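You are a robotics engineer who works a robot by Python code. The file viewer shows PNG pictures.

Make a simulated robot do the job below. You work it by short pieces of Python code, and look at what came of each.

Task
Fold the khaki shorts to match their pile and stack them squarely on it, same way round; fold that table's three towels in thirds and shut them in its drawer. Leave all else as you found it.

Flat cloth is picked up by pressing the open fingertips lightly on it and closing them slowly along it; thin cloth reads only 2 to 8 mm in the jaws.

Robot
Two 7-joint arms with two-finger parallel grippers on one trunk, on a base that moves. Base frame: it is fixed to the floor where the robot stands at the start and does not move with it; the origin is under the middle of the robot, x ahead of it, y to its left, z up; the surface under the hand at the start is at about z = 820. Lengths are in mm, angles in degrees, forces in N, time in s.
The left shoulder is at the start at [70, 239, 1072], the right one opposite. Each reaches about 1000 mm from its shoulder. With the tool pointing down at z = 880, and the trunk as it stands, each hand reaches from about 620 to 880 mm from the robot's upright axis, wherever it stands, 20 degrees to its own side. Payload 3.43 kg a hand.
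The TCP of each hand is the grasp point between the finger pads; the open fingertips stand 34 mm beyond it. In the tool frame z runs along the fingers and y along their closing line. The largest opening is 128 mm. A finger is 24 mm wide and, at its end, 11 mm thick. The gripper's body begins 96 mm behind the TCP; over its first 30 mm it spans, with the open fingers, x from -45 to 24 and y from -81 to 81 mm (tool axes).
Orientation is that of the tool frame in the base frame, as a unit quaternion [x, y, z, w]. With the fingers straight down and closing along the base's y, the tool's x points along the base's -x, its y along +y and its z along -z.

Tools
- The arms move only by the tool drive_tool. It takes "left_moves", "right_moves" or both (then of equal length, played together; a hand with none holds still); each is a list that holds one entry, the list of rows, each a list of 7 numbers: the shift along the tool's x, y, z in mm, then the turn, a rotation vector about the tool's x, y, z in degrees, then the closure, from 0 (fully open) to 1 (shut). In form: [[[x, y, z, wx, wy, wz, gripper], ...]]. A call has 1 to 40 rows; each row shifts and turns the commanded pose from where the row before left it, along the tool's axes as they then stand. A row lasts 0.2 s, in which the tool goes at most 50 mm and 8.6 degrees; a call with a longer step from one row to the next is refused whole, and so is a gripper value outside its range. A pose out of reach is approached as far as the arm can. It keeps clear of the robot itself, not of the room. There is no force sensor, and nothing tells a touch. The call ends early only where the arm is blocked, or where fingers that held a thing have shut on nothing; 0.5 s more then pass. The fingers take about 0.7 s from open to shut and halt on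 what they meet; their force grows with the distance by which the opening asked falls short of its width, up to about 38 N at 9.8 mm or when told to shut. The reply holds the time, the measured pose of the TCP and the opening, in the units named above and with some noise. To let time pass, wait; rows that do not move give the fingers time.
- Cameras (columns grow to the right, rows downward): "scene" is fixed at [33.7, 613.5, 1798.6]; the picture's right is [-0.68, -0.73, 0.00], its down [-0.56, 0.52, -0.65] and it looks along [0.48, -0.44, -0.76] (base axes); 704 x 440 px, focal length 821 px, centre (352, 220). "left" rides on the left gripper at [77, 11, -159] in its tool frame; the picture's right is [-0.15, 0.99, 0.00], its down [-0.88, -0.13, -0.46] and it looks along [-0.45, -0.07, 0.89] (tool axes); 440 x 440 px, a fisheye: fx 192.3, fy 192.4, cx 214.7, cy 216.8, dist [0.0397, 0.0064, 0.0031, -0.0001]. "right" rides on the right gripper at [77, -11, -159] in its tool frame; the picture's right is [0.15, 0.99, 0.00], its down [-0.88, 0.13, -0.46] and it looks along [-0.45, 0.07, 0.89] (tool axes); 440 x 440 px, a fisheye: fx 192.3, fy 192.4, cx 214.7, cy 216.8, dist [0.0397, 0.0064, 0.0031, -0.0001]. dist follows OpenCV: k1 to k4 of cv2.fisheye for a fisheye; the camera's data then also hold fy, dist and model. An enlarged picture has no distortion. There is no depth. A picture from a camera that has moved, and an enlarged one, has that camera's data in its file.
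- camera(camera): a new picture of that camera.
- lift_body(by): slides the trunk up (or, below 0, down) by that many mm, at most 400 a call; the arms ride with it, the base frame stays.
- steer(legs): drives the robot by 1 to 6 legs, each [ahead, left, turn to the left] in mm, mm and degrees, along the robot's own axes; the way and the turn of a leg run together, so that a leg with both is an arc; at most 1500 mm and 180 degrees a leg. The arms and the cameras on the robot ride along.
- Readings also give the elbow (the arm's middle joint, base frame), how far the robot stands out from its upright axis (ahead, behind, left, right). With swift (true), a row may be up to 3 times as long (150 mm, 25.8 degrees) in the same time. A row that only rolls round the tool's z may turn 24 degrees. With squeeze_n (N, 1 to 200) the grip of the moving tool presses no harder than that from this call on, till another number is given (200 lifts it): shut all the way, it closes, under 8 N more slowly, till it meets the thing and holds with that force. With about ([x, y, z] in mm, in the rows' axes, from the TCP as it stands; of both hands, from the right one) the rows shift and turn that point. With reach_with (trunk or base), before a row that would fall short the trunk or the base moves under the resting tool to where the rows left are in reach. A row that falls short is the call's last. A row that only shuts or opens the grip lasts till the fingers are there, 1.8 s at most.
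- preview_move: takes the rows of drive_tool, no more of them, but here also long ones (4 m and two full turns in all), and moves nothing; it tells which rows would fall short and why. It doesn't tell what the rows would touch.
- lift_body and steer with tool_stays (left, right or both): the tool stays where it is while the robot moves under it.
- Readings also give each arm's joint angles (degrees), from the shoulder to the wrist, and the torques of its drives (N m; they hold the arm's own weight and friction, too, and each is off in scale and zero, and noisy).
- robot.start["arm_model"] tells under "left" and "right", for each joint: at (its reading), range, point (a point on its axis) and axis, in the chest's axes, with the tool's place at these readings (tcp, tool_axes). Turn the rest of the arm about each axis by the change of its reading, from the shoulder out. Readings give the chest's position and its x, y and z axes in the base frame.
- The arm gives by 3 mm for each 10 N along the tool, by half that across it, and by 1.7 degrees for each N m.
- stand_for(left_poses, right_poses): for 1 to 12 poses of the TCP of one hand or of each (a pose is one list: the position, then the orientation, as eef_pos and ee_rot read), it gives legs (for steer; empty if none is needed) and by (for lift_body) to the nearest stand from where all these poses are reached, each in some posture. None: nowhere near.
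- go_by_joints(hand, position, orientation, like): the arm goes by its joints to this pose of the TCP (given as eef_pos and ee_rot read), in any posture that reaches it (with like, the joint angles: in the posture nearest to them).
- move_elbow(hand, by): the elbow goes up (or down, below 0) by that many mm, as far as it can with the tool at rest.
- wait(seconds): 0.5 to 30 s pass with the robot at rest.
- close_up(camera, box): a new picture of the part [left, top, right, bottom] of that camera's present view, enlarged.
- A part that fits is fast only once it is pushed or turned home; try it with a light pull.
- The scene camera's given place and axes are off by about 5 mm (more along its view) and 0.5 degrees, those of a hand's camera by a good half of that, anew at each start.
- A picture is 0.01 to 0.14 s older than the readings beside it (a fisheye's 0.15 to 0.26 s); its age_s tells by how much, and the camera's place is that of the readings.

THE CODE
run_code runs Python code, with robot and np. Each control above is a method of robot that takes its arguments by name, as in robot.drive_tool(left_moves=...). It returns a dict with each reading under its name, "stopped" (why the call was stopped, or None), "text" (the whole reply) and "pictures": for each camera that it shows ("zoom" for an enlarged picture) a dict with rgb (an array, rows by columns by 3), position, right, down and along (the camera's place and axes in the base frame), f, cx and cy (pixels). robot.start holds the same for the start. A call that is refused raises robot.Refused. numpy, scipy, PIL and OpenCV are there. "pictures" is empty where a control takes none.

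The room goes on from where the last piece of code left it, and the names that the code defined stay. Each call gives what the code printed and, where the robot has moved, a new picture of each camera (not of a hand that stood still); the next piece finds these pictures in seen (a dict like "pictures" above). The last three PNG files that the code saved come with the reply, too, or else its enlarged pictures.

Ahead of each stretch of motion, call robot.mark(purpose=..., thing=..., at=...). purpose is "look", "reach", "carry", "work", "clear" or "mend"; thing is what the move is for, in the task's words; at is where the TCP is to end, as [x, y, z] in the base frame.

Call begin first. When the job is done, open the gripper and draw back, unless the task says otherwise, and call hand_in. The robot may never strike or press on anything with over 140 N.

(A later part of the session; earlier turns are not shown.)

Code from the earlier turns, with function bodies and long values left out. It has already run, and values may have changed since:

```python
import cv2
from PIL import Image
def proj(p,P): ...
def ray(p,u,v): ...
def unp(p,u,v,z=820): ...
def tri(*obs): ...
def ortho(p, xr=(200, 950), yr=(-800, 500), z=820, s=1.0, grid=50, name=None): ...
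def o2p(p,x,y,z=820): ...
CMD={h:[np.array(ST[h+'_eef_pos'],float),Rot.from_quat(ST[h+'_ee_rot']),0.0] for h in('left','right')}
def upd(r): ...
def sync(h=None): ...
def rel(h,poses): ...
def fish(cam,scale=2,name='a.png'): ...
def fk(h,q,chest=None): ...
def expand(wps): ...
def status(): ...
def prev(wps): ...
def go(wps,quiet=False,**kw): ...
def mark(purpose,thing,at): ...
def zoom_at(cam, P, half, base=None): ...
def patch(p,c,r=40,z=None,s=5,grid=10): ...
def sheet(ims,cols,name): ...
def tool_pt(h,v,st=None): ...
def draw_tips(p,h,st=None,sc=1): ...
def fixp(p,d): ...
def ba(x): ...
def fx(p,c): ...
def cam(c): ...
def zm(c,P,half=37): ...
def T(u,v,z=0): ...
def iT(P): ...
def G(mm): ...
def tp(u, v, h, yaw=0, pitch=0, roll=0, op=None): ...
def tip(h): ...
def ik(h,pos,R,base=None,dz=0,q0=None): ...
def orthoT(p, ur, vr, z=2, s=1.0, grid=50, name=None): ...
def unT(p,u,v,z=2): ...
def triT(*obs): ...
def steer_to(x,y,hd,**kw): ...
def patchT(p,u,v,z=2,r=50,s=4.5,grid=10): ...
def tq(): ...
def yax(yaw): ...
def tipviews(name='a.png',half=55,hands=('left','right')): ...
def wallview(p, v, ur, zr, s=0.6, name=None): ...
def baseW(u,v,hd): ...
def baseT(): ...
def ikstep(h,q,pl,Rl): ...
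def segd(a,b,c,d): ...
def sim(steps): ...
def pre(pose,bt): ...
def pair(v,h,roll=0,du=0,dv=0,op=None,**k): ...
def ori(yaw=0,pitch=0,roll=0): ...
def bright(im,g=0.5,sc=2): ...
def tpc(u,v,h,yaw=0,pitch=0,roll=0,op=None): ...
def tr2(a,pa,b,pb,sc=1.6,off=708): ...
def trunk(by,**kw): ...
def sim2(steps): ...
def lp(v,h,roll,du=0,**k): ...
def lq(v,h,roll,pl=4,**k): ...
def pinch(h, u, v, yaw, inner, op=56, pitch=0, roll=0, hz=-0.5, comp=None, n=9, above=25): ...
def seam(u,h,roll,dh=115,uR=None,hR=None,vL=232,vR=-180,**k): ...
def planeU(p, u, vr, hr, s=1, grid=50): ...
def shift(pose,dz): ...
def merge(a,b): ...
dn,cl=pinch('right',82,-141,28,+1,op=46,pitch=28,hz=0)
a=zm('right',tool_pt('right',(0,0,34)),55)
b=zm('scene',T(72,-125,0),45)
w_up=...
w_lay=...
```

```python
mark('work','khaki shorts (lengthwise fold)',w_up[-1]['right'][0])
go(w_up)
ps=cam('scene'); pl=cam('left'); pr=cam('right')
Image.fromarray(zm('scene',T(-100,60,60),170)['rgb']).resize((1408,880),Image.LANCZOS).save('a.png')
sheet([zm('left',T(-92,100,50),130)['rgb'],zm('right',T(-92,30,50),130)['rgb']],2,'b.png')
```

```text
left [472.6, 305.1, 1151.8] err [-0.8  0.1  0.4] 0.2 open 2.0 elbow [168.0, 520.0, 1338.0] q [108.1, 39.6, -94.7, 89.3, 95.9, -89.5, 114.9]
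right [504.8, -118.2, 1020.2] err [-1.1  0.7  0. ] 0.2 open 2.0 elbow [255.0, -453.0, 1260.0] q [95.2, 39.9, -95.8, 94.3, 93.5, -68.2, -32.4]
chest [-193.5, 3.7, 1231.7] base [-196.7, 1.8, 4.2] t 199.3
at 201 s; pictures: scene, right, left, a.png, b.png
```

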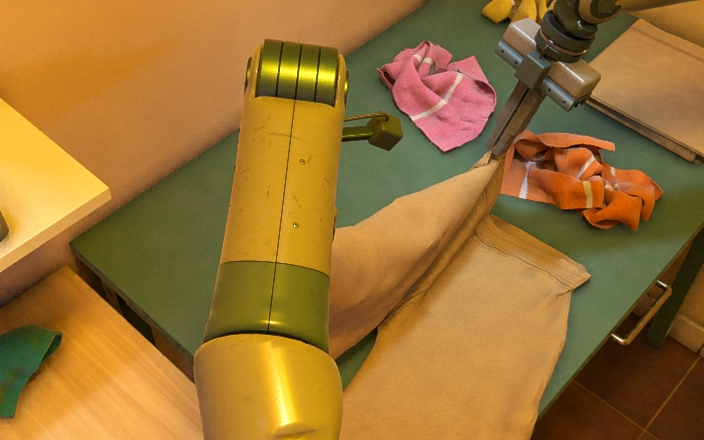

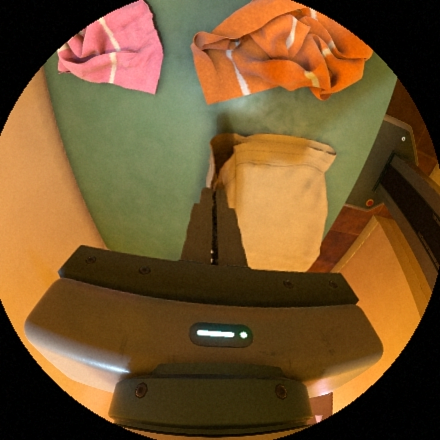

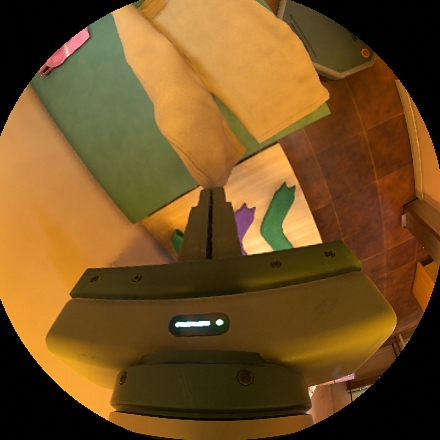

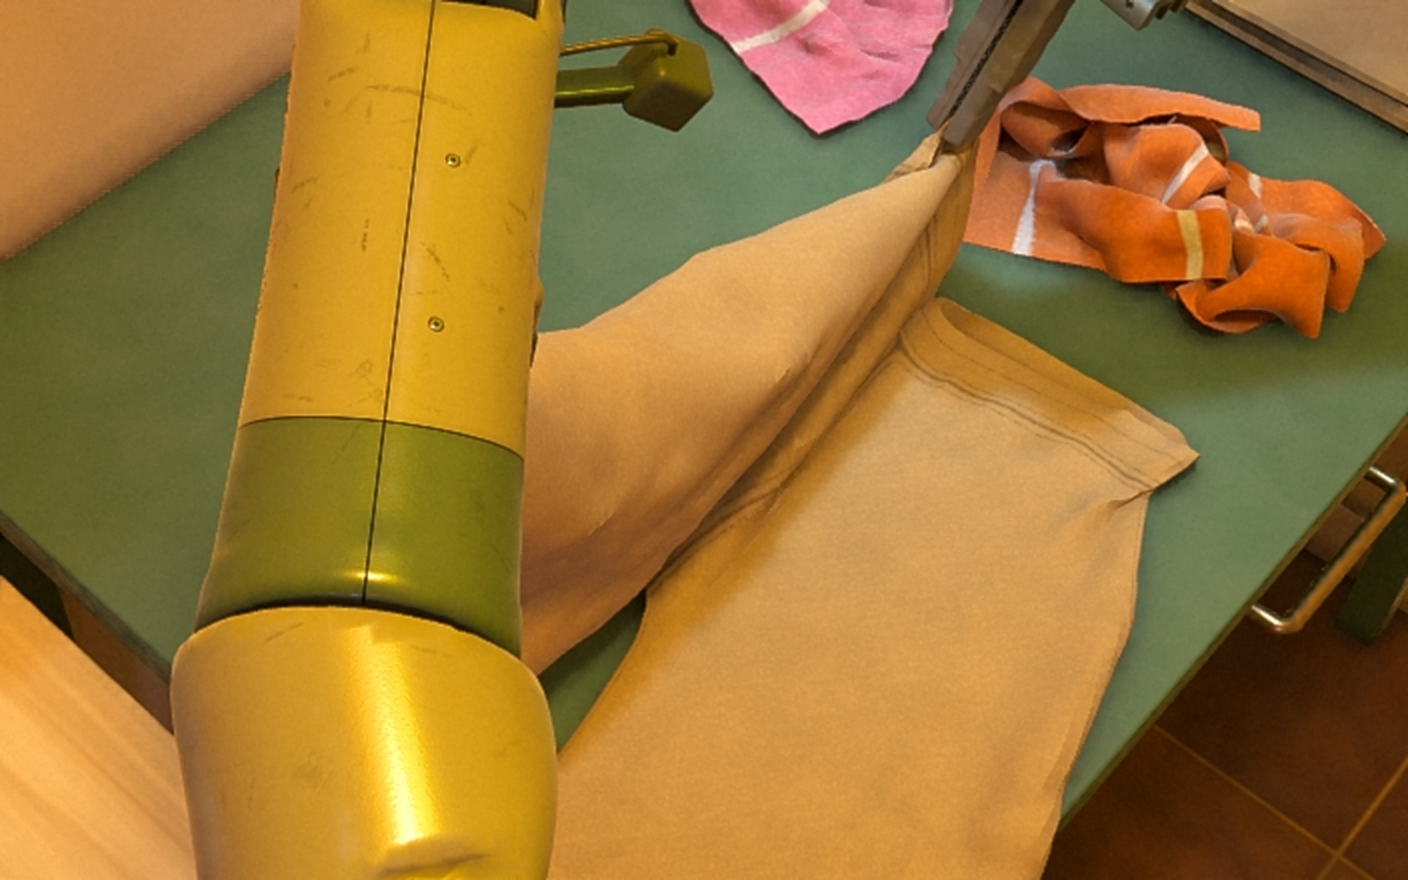

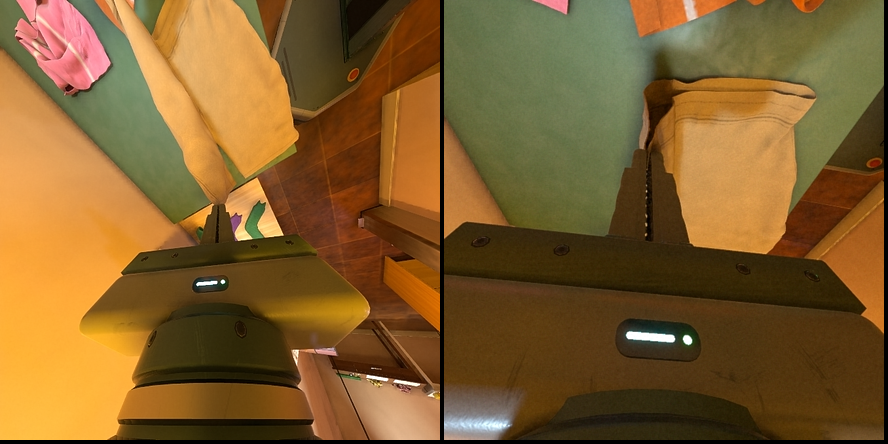

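```python
z1=fx(robot.close_up(camera='left',box=[100,0,300,200])['pictures']['zoom'],'left')
z2=fx(robot.close_up(camera='right',box=[170,110,290,230])['pictures']['zoom'],'right')
z3=zm('scene',T(-100,0,130),70)
sheet([cv2.resize(z1['rgb'],(800,800),interpolation=cv2.INTER_CUBIC),cv2.resize(z2['rgb'],(700,700),interpolation=cv2.INTER_CUBIC)],2,'a.png')
Image.fromarray(bright(z3['rgb'],0.9,2) if False else z3['rgb']).resize((1408,880),Image.LANCZOS).save('b.png')
print(iT(np.array(pl['position'])),iT(np.array(pr['position'])),iT(np.array(ps['position'])))
```

```text
[-170.2  207.2  480.3] [-122.5 -270.3  329.1] [-509.2  607.2  979.9]
at 202 s; pictures: a.png, b.png
```

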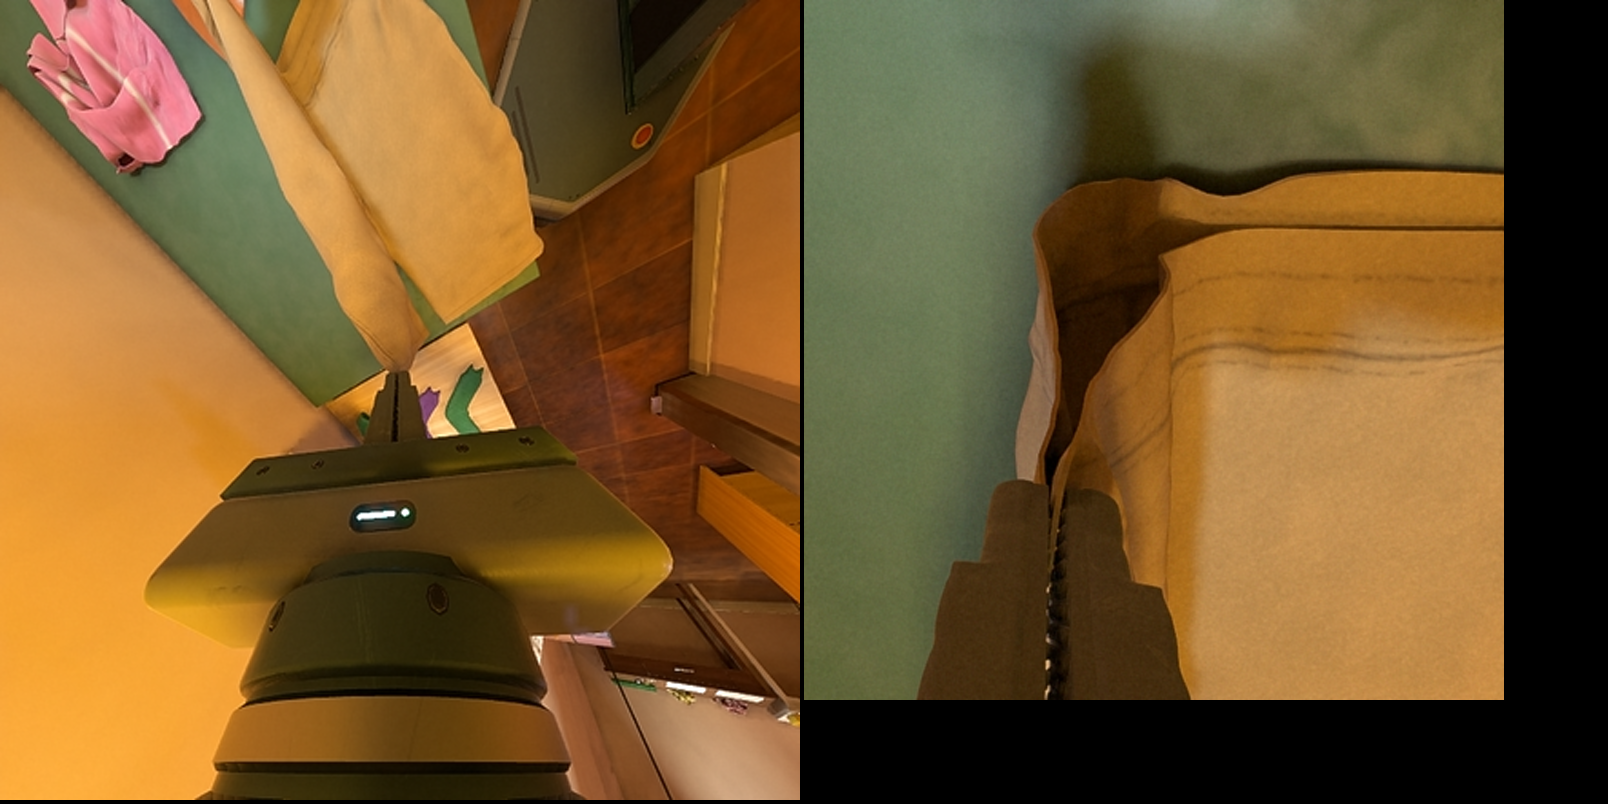

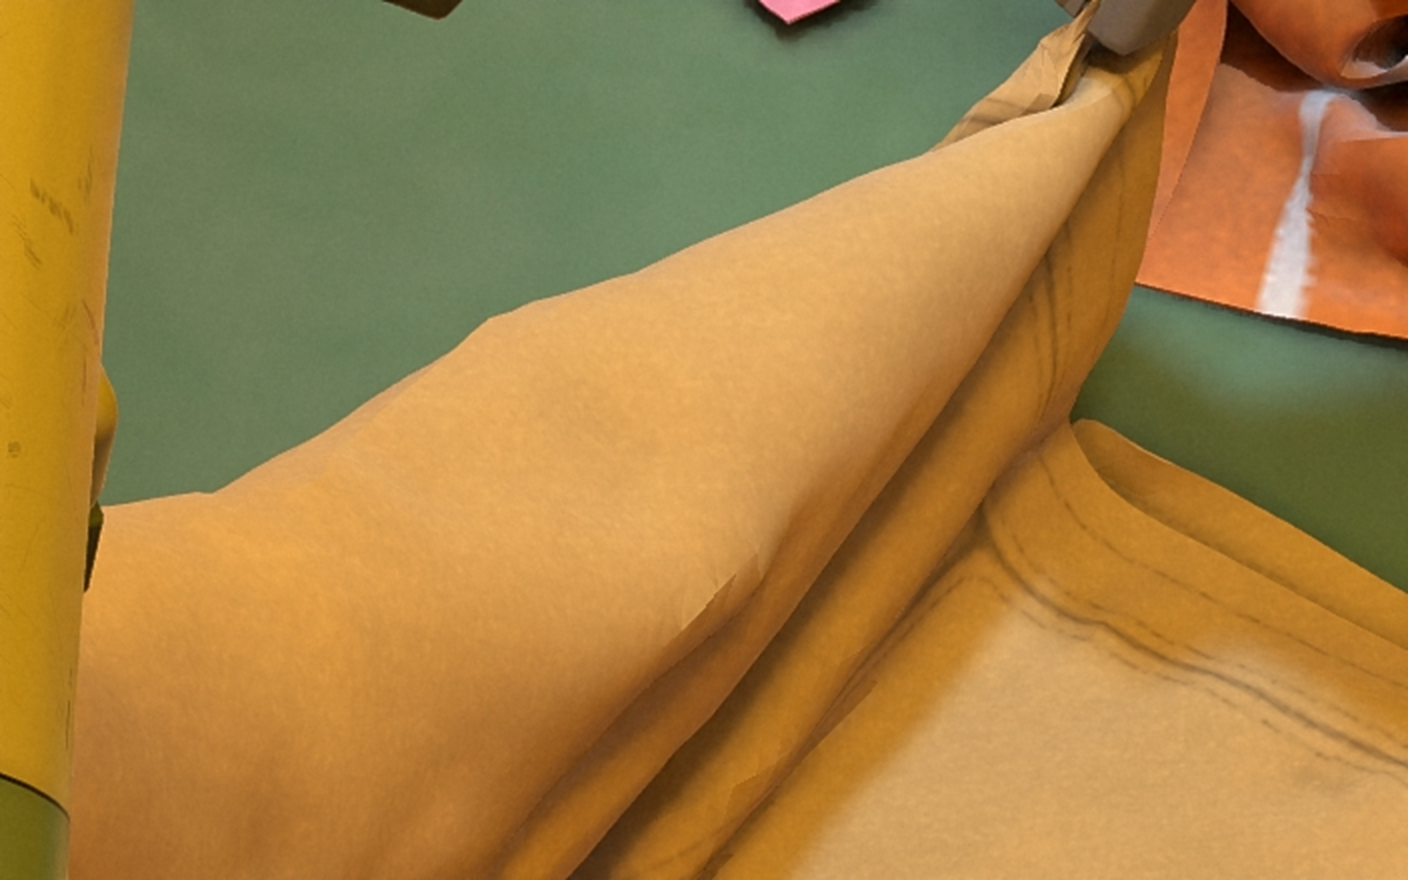

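```python
w=[{'left':tpc(-145,272,272,68,0,-12),'right':tpc(-115,-151,158,88,14,-12),'v':25},
   {'left':tpc(-270,270,152,72,-4,-18),'right':tpc(-185,-156,90,92,12,-22),'v':25}]
prev(w)
mark('work','khaki shorts (lengthwise fold)',w[-1]['right'][0])
go(w)
ps=cam('scene'); pl=cam('left'); pr=cam('right')
Image.fromarray(zm('scene',T(-180,60,40),170)['rgb']).resize((1408,880),Image.LANCZOS).save('a.png')
sheet([cv2.resize(pl['rgb'],(800,800),interpolation=cv2.INTER_CUBIC),cv2.resize(pr['rgb'],(800,800),interpolation=cv2.INTER_CUBIC)],2,'b.png')
```

```text
11 rows: every row is in reach
left [292.1, 298.5, 1004.4] err [-0.4  0.2  0.1] 0.3 open 2.0 elbow [55.0, 626.0, 1250.0] q [95.3, 61.8, -96.9, 132.4, 78.1, -72.4, 144.1]
right [407.5, -133.1, 941.2] err [-0.4  0.   0.4] 0.3 open 2.0 elbow [218.0, -507.0, 1223.0] q [89.6, 48.6, -102.2, 120.7, 65.0, -61.3, -15.8]
chest [-194.4, 4.0, 1231.9] base [-196.7, 1.8, 4.2] t 205.0
at 205 s; pictures: scene, right, left, a.png, b.png
```

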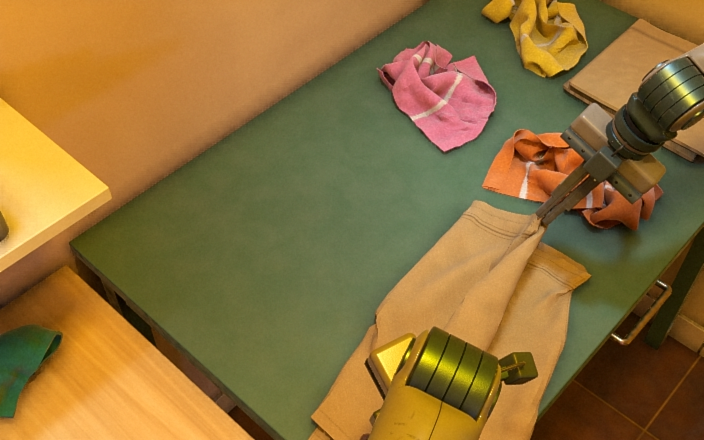

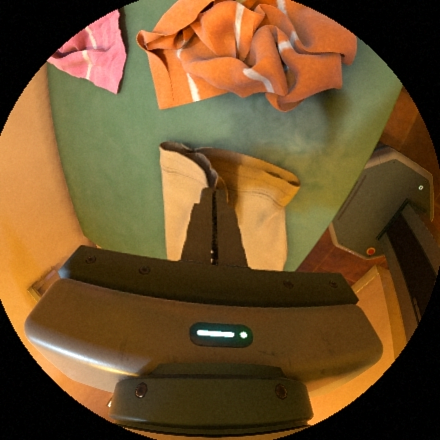

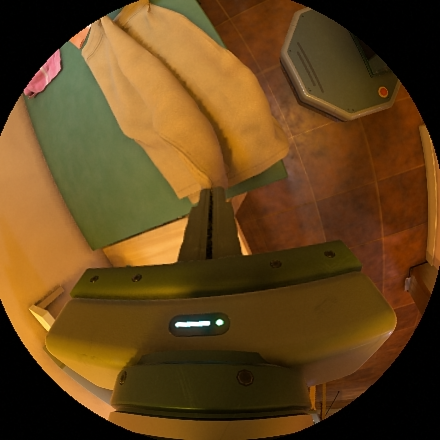

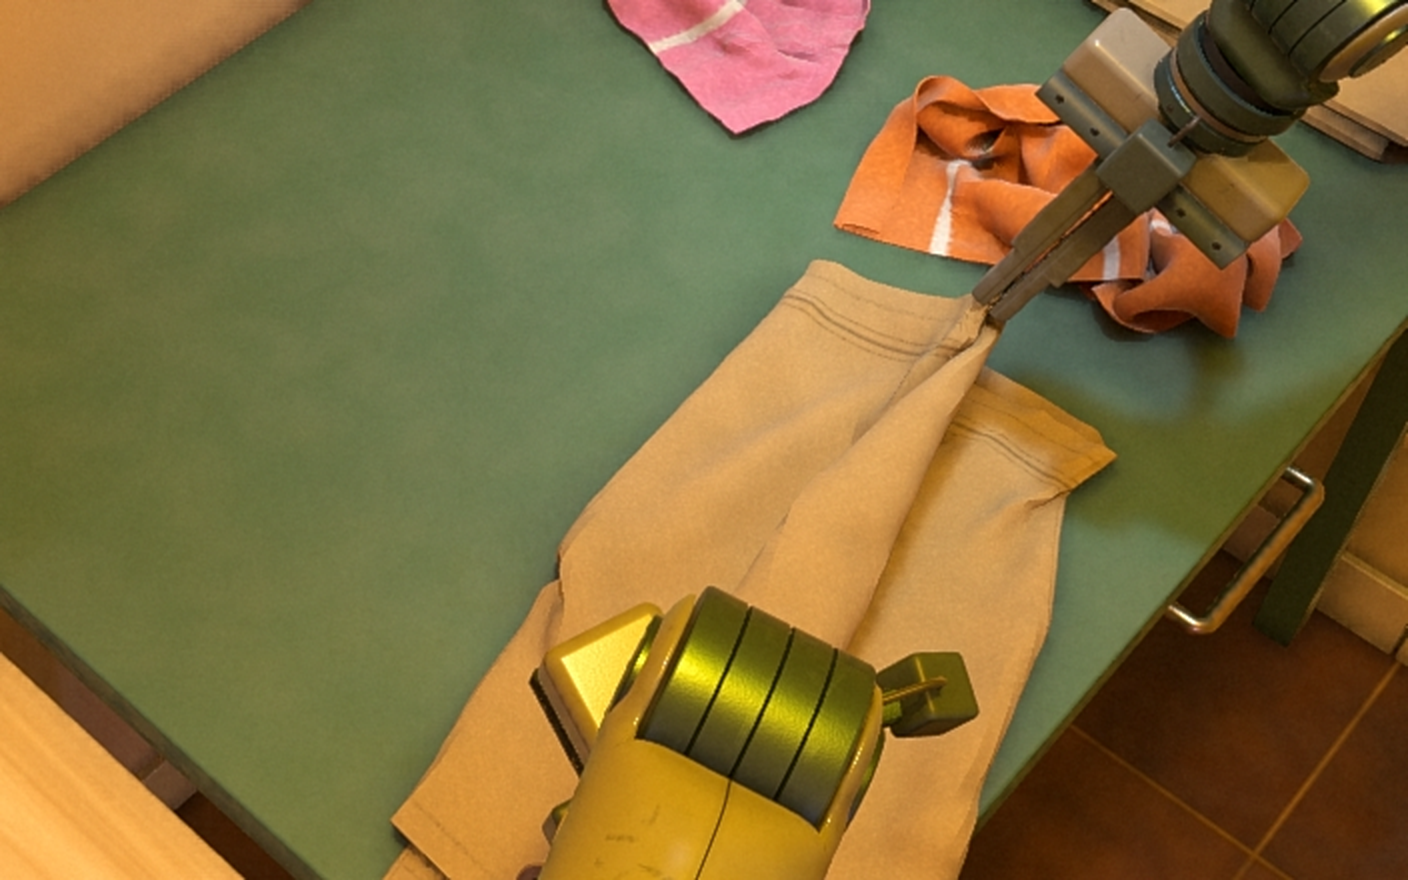

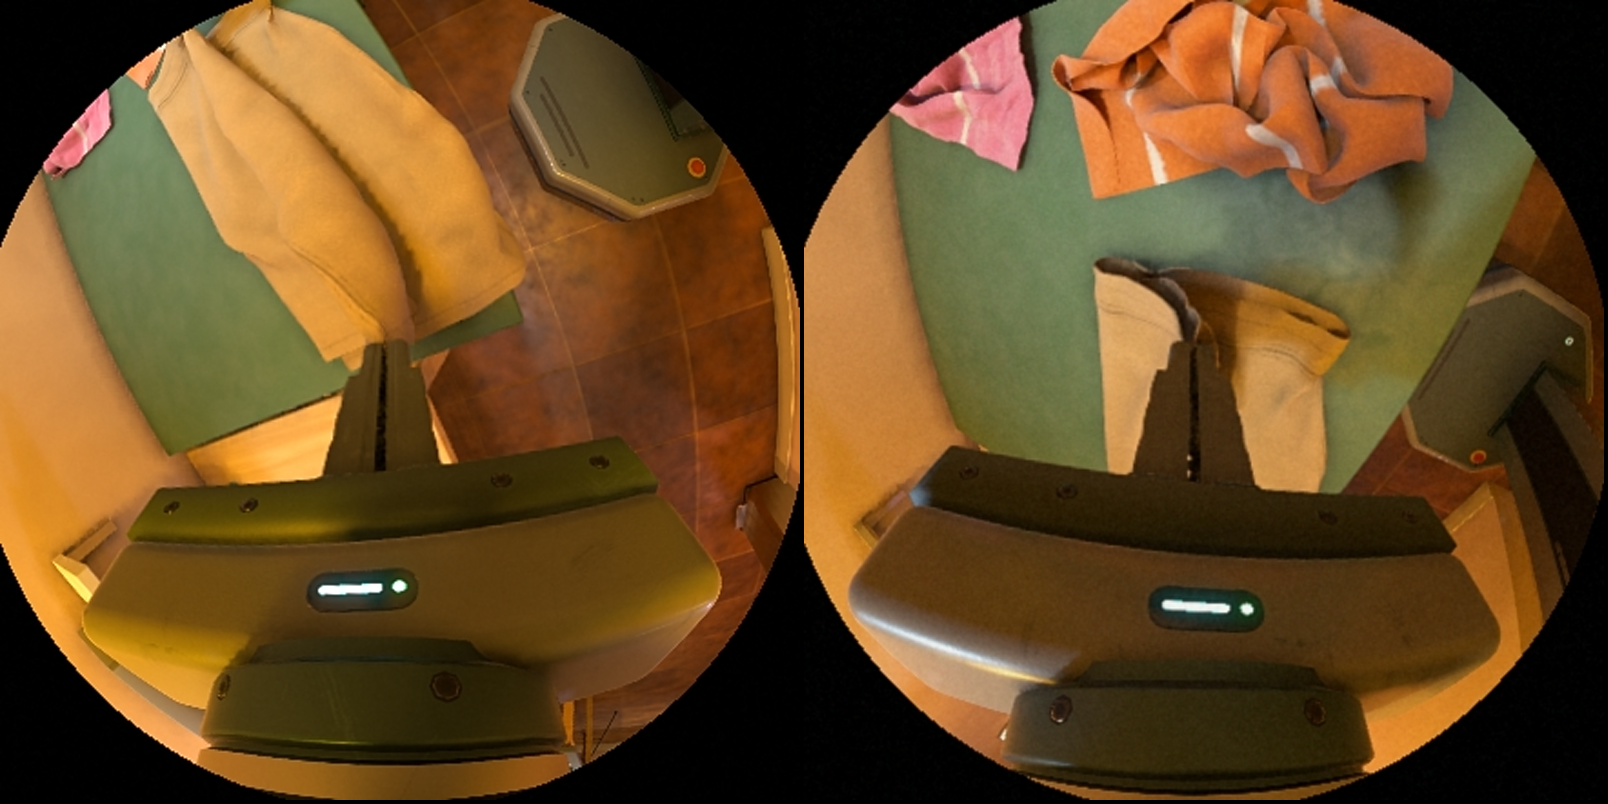

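```python
a=orthoT(ps,(-400,0),(-250,350),z=4,s=1.5,grid=50)
b=orthoT(pl,(-450,0),(-250,350),z=4,s=1.5,grid=50)
sheet([np.array(a),np.array(b)],1,'a.png')
c=orthoT(pr,(-330,-30),(-260,-60),z=4,s=3,grid=20); Image.fromarray(np.array(c)).save('b.png')
```

```text
at 205 s; pictures: a.png, b.png
```

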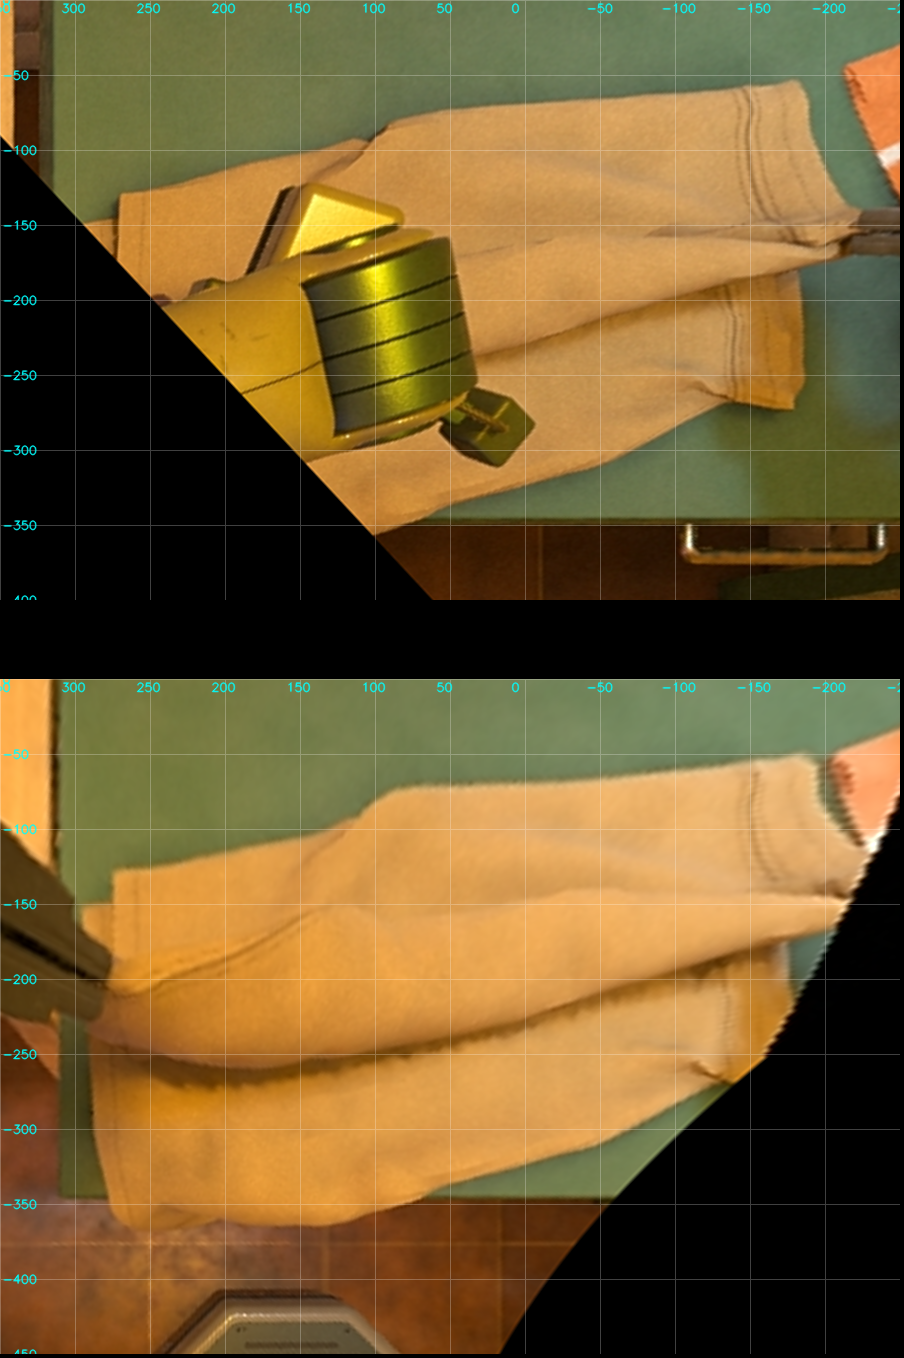

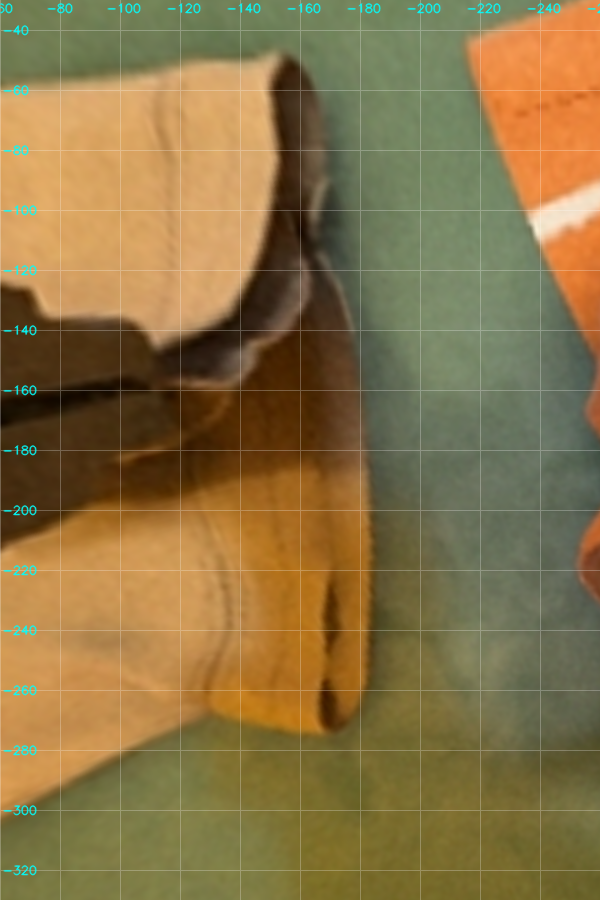

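```python
def sim2(steps,bt=None,dz=0):
    # simulate with the base first moved under resting tools to table pose bt
    save={h:list(CMD[h]) for h in CMD}
    st=[]
    if bt is not None: st.append(('base',bt))
    if dz: st.append(('trunk',dz))
    st.append(('arms',[{h:(save[h][0],save[h][1],save[h][2]) for h in CMD}]))
    sim(st+steps)
w_end=[{'left':tpc(-350,272,72,75,-6,-25),'right':tpc(-225,-160,48,94,10,-30),'v':25},
       {'left':tpc(-410,268,15,78,-6,-35),'right':tpc(-255,-164,16,96,10,-38),'v':25}]
w_nx=[{'left':tpc(-400,230,110,50,10,-20,60),'right':tpc(-330,-120,80,92,5,-55,50)},
      {'left':tp(-85,95,60,0,30,0,60),'right':tpc(-430,95,10,90,0,-80,70)},
      {'left':tp(-85,95,0,0,30,0,60),'right':tpc(-340,95,5,90,0,-80,70)},
      {'left':tp(-85,95,380,0,45,0,0),'right':tpc(-340,95,380,90,0,-70,0)}]
for bt in [(-950,60,0),(-950,120,0),(-920,150,-10)]:
    print(bt); sim2([('arms',w_end+w_nx)],bt)
```

```text
(-950, 60, 0)
base (-950, 60, 0) {'left': array([-431.8,  310.2,  152. ]), 'right': array([-345.3, -115.5,   90. ])}
  gap 348 vmin -539 | l e0 q[94, 45, -96, 102, 84, -70, 130] el[-555, 577, 429] | r e0 q[89, 40, -101, 87, 82, -55, -44] el[-532, -435, 398]
  gap 348 vmin -532 | l e0 q[85, 54, -100, 122, 62, -61, 148] el[-603, 624, 380] | r e0 q[85, 46, -104, 101, 61, -49, -29] el[-559, -467, 374]
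  gap 348 vmin -557 | l e0 q[71, 58, -102, 134, 30, -61, 168] el[-641, 643, 321] | r e0 q[78, 50, -103, 109, 40, -45, -19] el[-590, -493, 338]
  gap 266 vmin -561 | l e0 q[93, 46, -103, 131, 63, -75, 142] el[-557, 580, 418] | r e0 q[69, 48, -99, 133, 7, -77, 4] el[-592, -482, 293]
  gap 143 vmin -519 | l e0 q[89, 8, -109, 60, 72, -56, 63] el[-451, 324, 392] | r e0 q[44, 10, -108, 113, -40, -111, 6] el[-591, -224, 92]
  gap 124 vmin -299 | l e0 q[84, 6, -110, 55, 69, -52, 63] el[-453, 312, 353] | r e0 q[48, 11, -103, 104, -34, -99, 9] el[-565, -234, 119]
  gap 74 vmin -302 | l e0 q[113, 13, -103, 72, 73, -67, 65] el[-485, 360, 566] | r e23 q[46, -15, -42, 128, -30, -112, -68] el[-570, -48, 141]
(-950, 120, 0)
base (-950, 120, 0) {'left': array([-431.8,  370.2,  152. ]), 'right': array([-345.3,  -55.5,   90. ])}
  gap 348 vmin -489 | l e0 q[94, 39, -96, 102, 82, -71, 136] el[-525, 598, 430] | r e0 q[89, 45, -101, 86, 86, -54, -52] el[-555, -404, 399]
  gap 348 vmin -503 | l e0 q[85, 46, -100, 122, 59, -64, 157] el[-561, 643, 376] | r e0 q[85, 52, -104, 99, 66, -46, -38] el[-589, -438, 377]
  gap 348 vmin -527 | l e0 q[62, 49, -90, 134, 29, -73, 167] el[-610, 660, 266] | r e0 q[78, 57, -103, 107, 45, -40, -27] el[-624, -463, 346]
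  gap 266 vmin -537 | l e0 q[83, 37, -91, 129, 61, -86, 145] el[-521, 590, 366] | r e0 q[67, 58, -96, 133, 7, -68, 0] el[-645, -468, 304]
  gap 143 vmin -512 | l e0 q[84, 1, -100, 52, 66, -62, 60] el[-453, 332, 363] | r e0 q[42, 18, -107, 119, -44, -108, 5] el[-604, -228, 95]
  gap 124 vmin -299 | l e0 q[80, -1, -101, 47, 64, -57, 60] el[-459, 318, 326] | r e0 q[48, 19, -103, 110, -36, -97, 10] el[-577, -234, 123]
  gap 74 vmin -303 | l e0 q[107, 6, -94, 66, 67, -74, 64] el[-470, 369, 537] | r e23 q[45, -11, -37, 135, -26, -114, -71] el[-565, -24, 131]
(-920, 150, -10)
base (-920, 150, -10) {'left': array([-365.8,  306.7,  152. ]), 'right': array([-354.6, -127.5,   90. ])}
  gap 348 vmin -503 | l e0 q[95, 51, -97, 116, 79, -73, 148] el[-466, 628, 430] | r e0 q[89, 35, -100, 81, 88, -55, -57] el[-569, -384, 394]
  gap 348 vmin -485 | l e0 q[84, 56, -101, 134, 53, -69, 169] el[-492, 659, 376] | r e0 q[85, 42, -103, 96, 69, -46, -44] el[-607, -420, 372]
  gap 348 vmin -511 | l e10 q[46, 55, -78, 142, 23, -82, 171] el[-553, 665, 227] | r e0 q[78, 48, -102, 104, 50, -39, -34] el[-646, -446, 338]
  gap 266 vmin -524 | l e11 q[61, 41, -65, 140, 56, -108, 147] el[-462, 571, 252] | r e0 q[66, 51, -93, 131, 10, -64, -7] el[-684, -457, 287]
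  gap 143 vmin -504 | l e0 q[76, 16, -82, 72, 48, -77, 68] el[-391, 387, 310] | r e0 q[38, 17, -106, 120, -48, -99, 0] el[-660, -241, 74]
  gap 124 vmin -306 | l e0 q[72, 15, -84, 68, 45, -72, 69] el[-399, 379, 279] | r e0 q[44, 16, -101, 110, -40, -90, 4] el[-625, -239, 100]
  gap 75 vmin -307 | l e0 q[98, 18, -75, 82, 52, -93, 68] el[-385, 397, 473] | r e23 q[44, -14, -41, 135, -21, -113, -70] el[-570, -30, 132]
at 205 s; pictures: none, as the robot has not moved
```

```python
mark('work','khaki shorts (lengthwise fold)',CMD['right'][0])
r=steer_to(*baseW(-960,70,0),tool_stays='both')
print(baseT(),tip('left'),tip('right'))
print({k:v for k,v in r.items() if 'out' in k})
w=[{'left':tpc(-345,276,80,75,-6,-25),'right':tpc(-228,-160,48,94,10,-30),'v':22}]
prev(w)
```

```text
left [286.8, 298.1, 1003.8] err [0. 0. 0.] 0.0 open 2.0 elbow [-13.0, 579.0, 1255.0] q [94.5, 42.7, -96.9, 100.7, 83.4, -69.2, 130.9]
right [402.1, -133.6, 940.6] err [0. 0. 0.] 0.0 open 2.0 elbow [74.0, -420.0, 1223.0] q [89.3, 41.1, -100.6, 85.3, 83.6, -54.5, -47.2]
chest [-372.2, 42.8, 1232.4] base [-375.7, 41.8, 4.5] t 209.4
(np.float64(-965.1), np.float64(71.1), 0.1) [-275.6  270.4  151.5] [-190.8 -156.    89.8]
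{'stands out': [790.0, 300.0, 580.0, 580.0]}
5 rows: every row is in reach
at 210 s; pictures: scene, right, left
```

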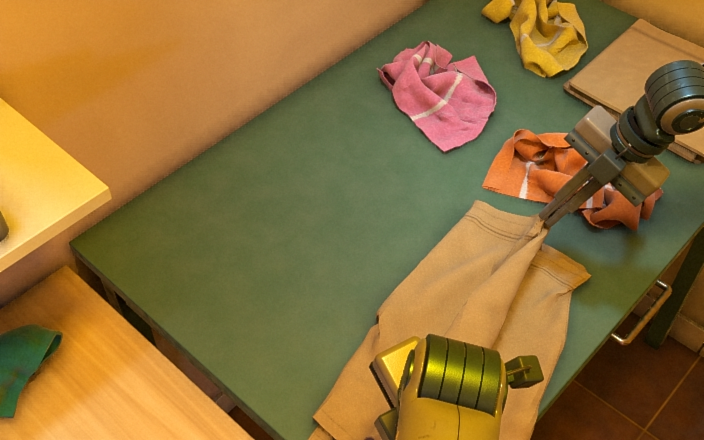

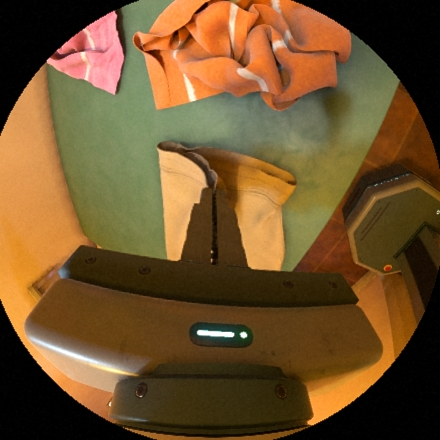

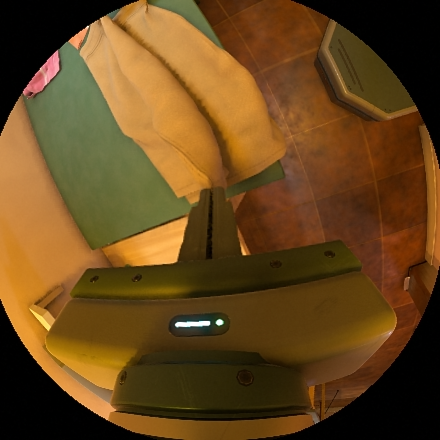

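```python
w=[{'left':tpc(-345,278,80,75,-6,-25),'right':tpc(-226,-160,48,94,10,-30),'v':22},
   {'left':tpc(-395,278,32,78,-6,-32),'right':tpc(-248,-163,22,96,10,-36),'v':18}]
prev(w)
mark('work','khaki shorts (lengthwise fold)',w[-1]['right'][0])
go(w)
ps=cam('scene'); pl=cam('left'); pr=cam('right')
a=orthoT(ps,(-450,0),(-250,350),z=6,s=1.5,grid=50)
b=orthoT(pl,(-450,0),(-250,350),z=6,s=1.5,grid=50)
sheet([np.array(a),np.array(b)],1,'a.png')
sheet([cv2.resize(pl['rgb'],(800,800),interpolation=cv2.INTER_CUBIC),cv2.resize(pr['rgb'],(800,800),interpolation=cv2.INTER_CUBIC)],2,'b.png')
```

```text
10 rows: every row is in reach
left [159.1, 298.6, 880.7] err [-0.4  0.8  0. ] 0.4 open 2.0 elbow [-96.0, 642.0, 1161.0] q [75.5, 55.7, -100.1, 129.1, 39.9, -60.6, 162.8]
right [338.5, -145.5, 869.0] err [-0.4  0.4 -0.1] 0.2 open 2.0 elbow [27.0, -475.0, 1169.0] q [78.9, 50.1, -101.9, 104.2, 48.1, -43.8, -26.0]
chest [-373.0, 42.7, 1233.0] base [-375.6, 41.7, 4.5] t 213.1
at 213 s; pictures: scene, right, left, a.png, b.png
```

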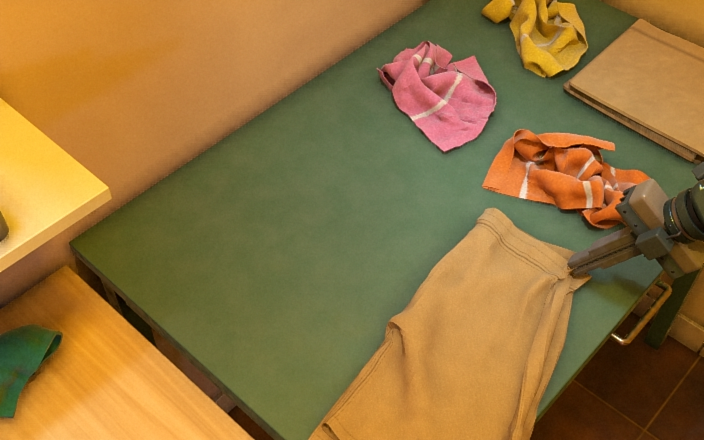

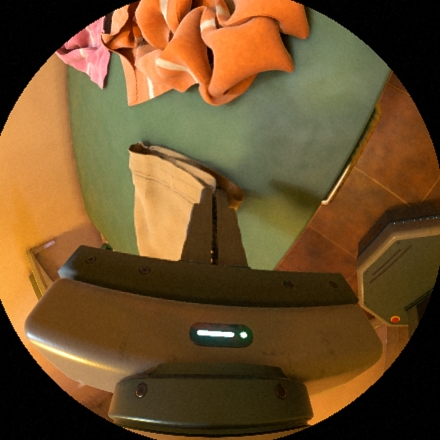

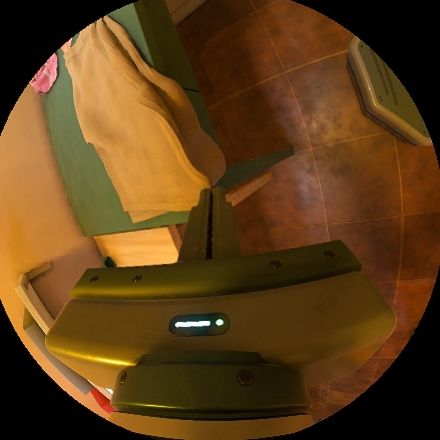

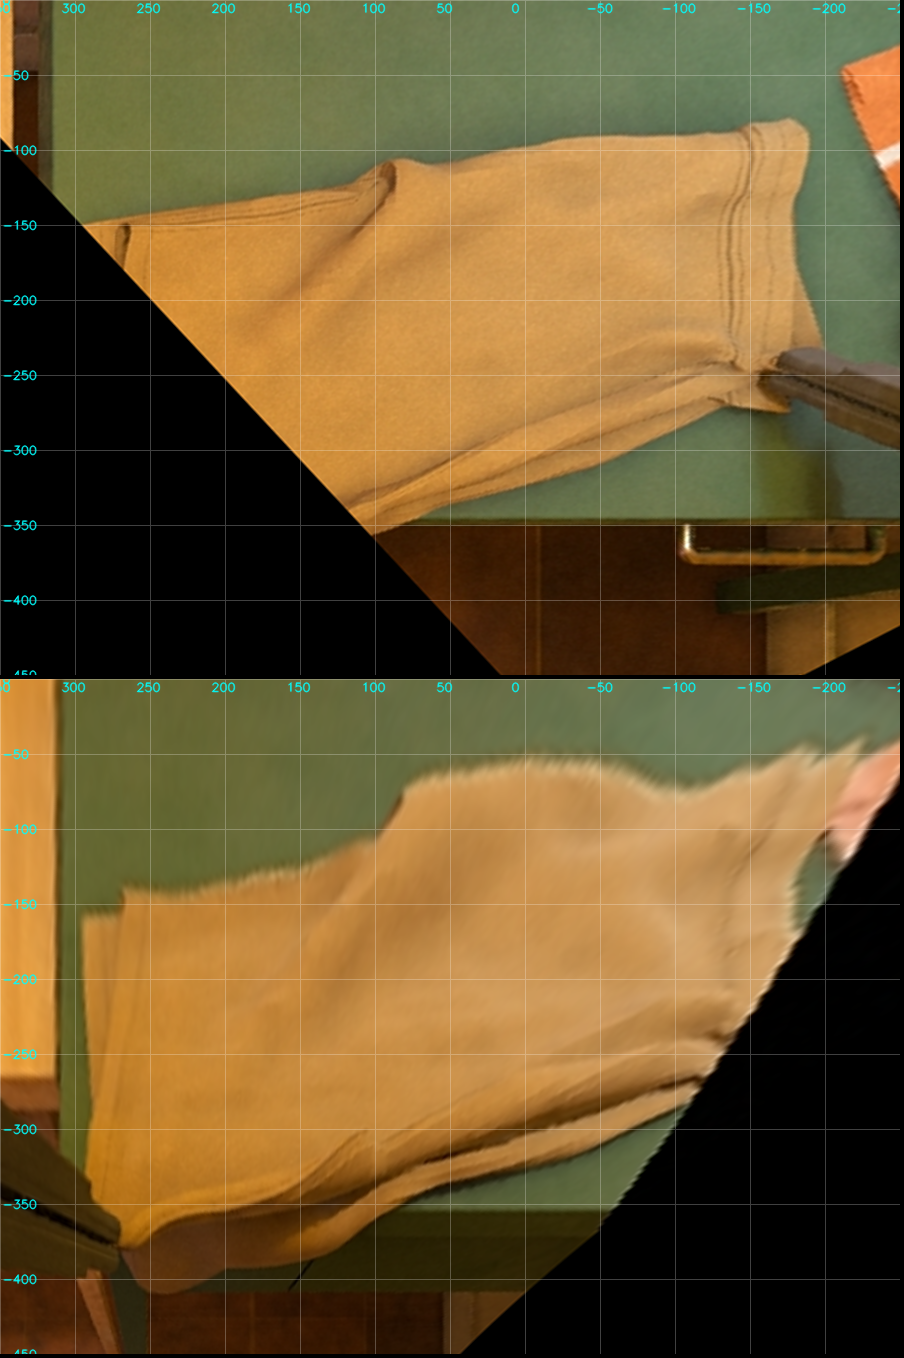

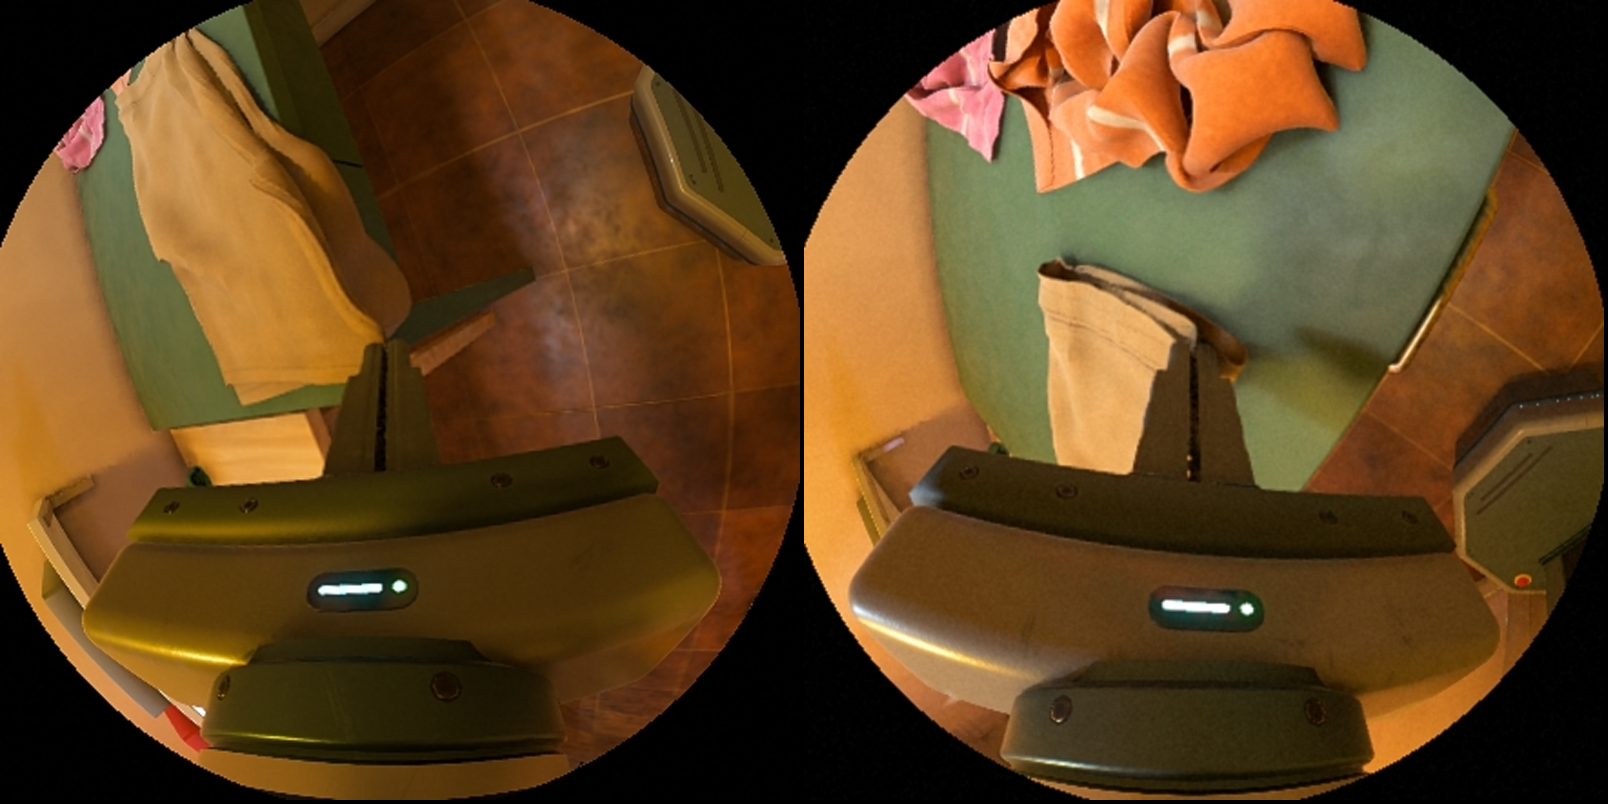

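```python
z1=zm('scene',T(-270,-30,10),80); z2=zm('scene',T(-130,120,10),80)
sheet([z1['rgb'],z2['rgb']],2,'a.png')
z3=zm('left',T(-340,100,10),70); z4=zm('right',T(-200,-170,10),50); z5=zm('left',T(-390,250,0),50)
sheet([cv2.resize(z['rgb'],(660,660),interpolation=cv2.INTER_CUBIC) for z in (z3,z4,z5)],3,'b.png')
```

```text
at 213 s; pictures: a.png, b.png
```

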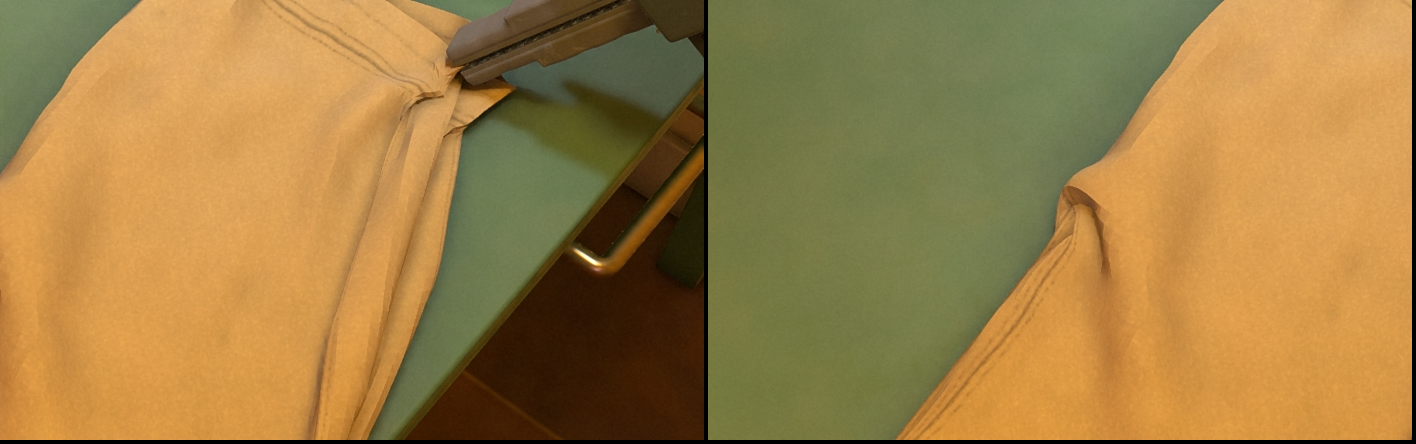

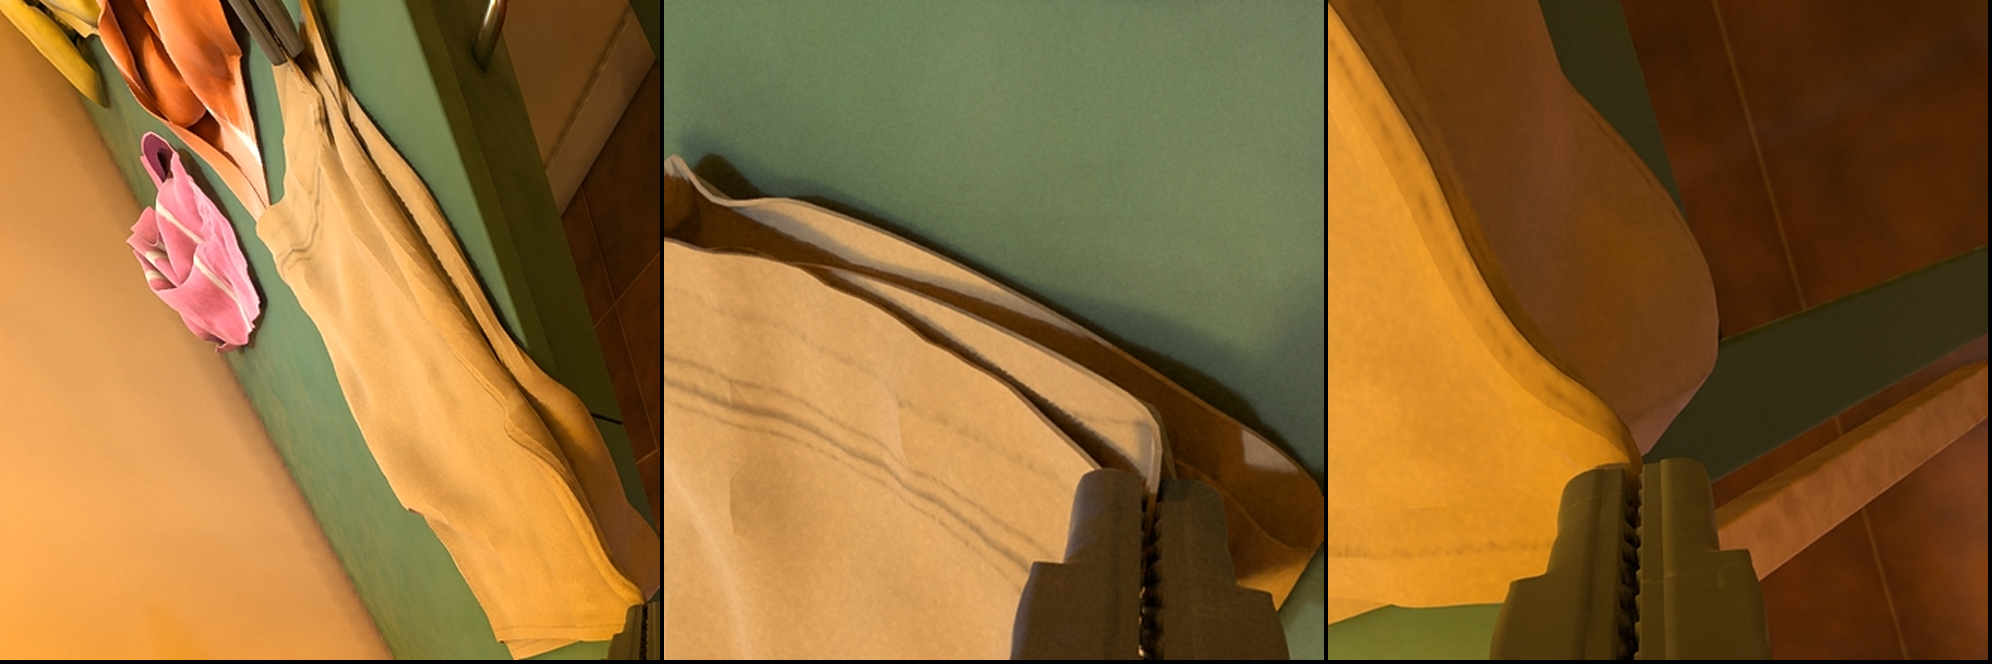

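```python
w=[{'left':tpc(-412,274,-8,62,6,-42),'right':tpc(-262,-164,12,96,6,-52),'v':12}]
sim([('arms',w)]); prev(w)
w=[{'left':tpc(-412,274,-8,70,-4,-42),'right':tpc(-262,-164,12,96,6,-52),'v':12}]
sim([('arms',w)]); prev(w)
```

```text
gap 348 vmin -553 | l e0 q[66, 56, -104, 132, 13, -61, 163] el[-654, 648, 294] | r e0 q[65, 53, -95, 113, 12, -49, -6] el[-634, -489, 286]
5 rows: every row is in reach
  gap 348 vmin -553 | l e0 q[65, 59, -102, 131, 17, -53, 165] el[-670, 660, 298] | r e0 q[65, 53, -95, 113, 12, -49, -6] el[-634, -489, 286]
5 rows: every row is in reach
at 213 s; pictures: scene
```

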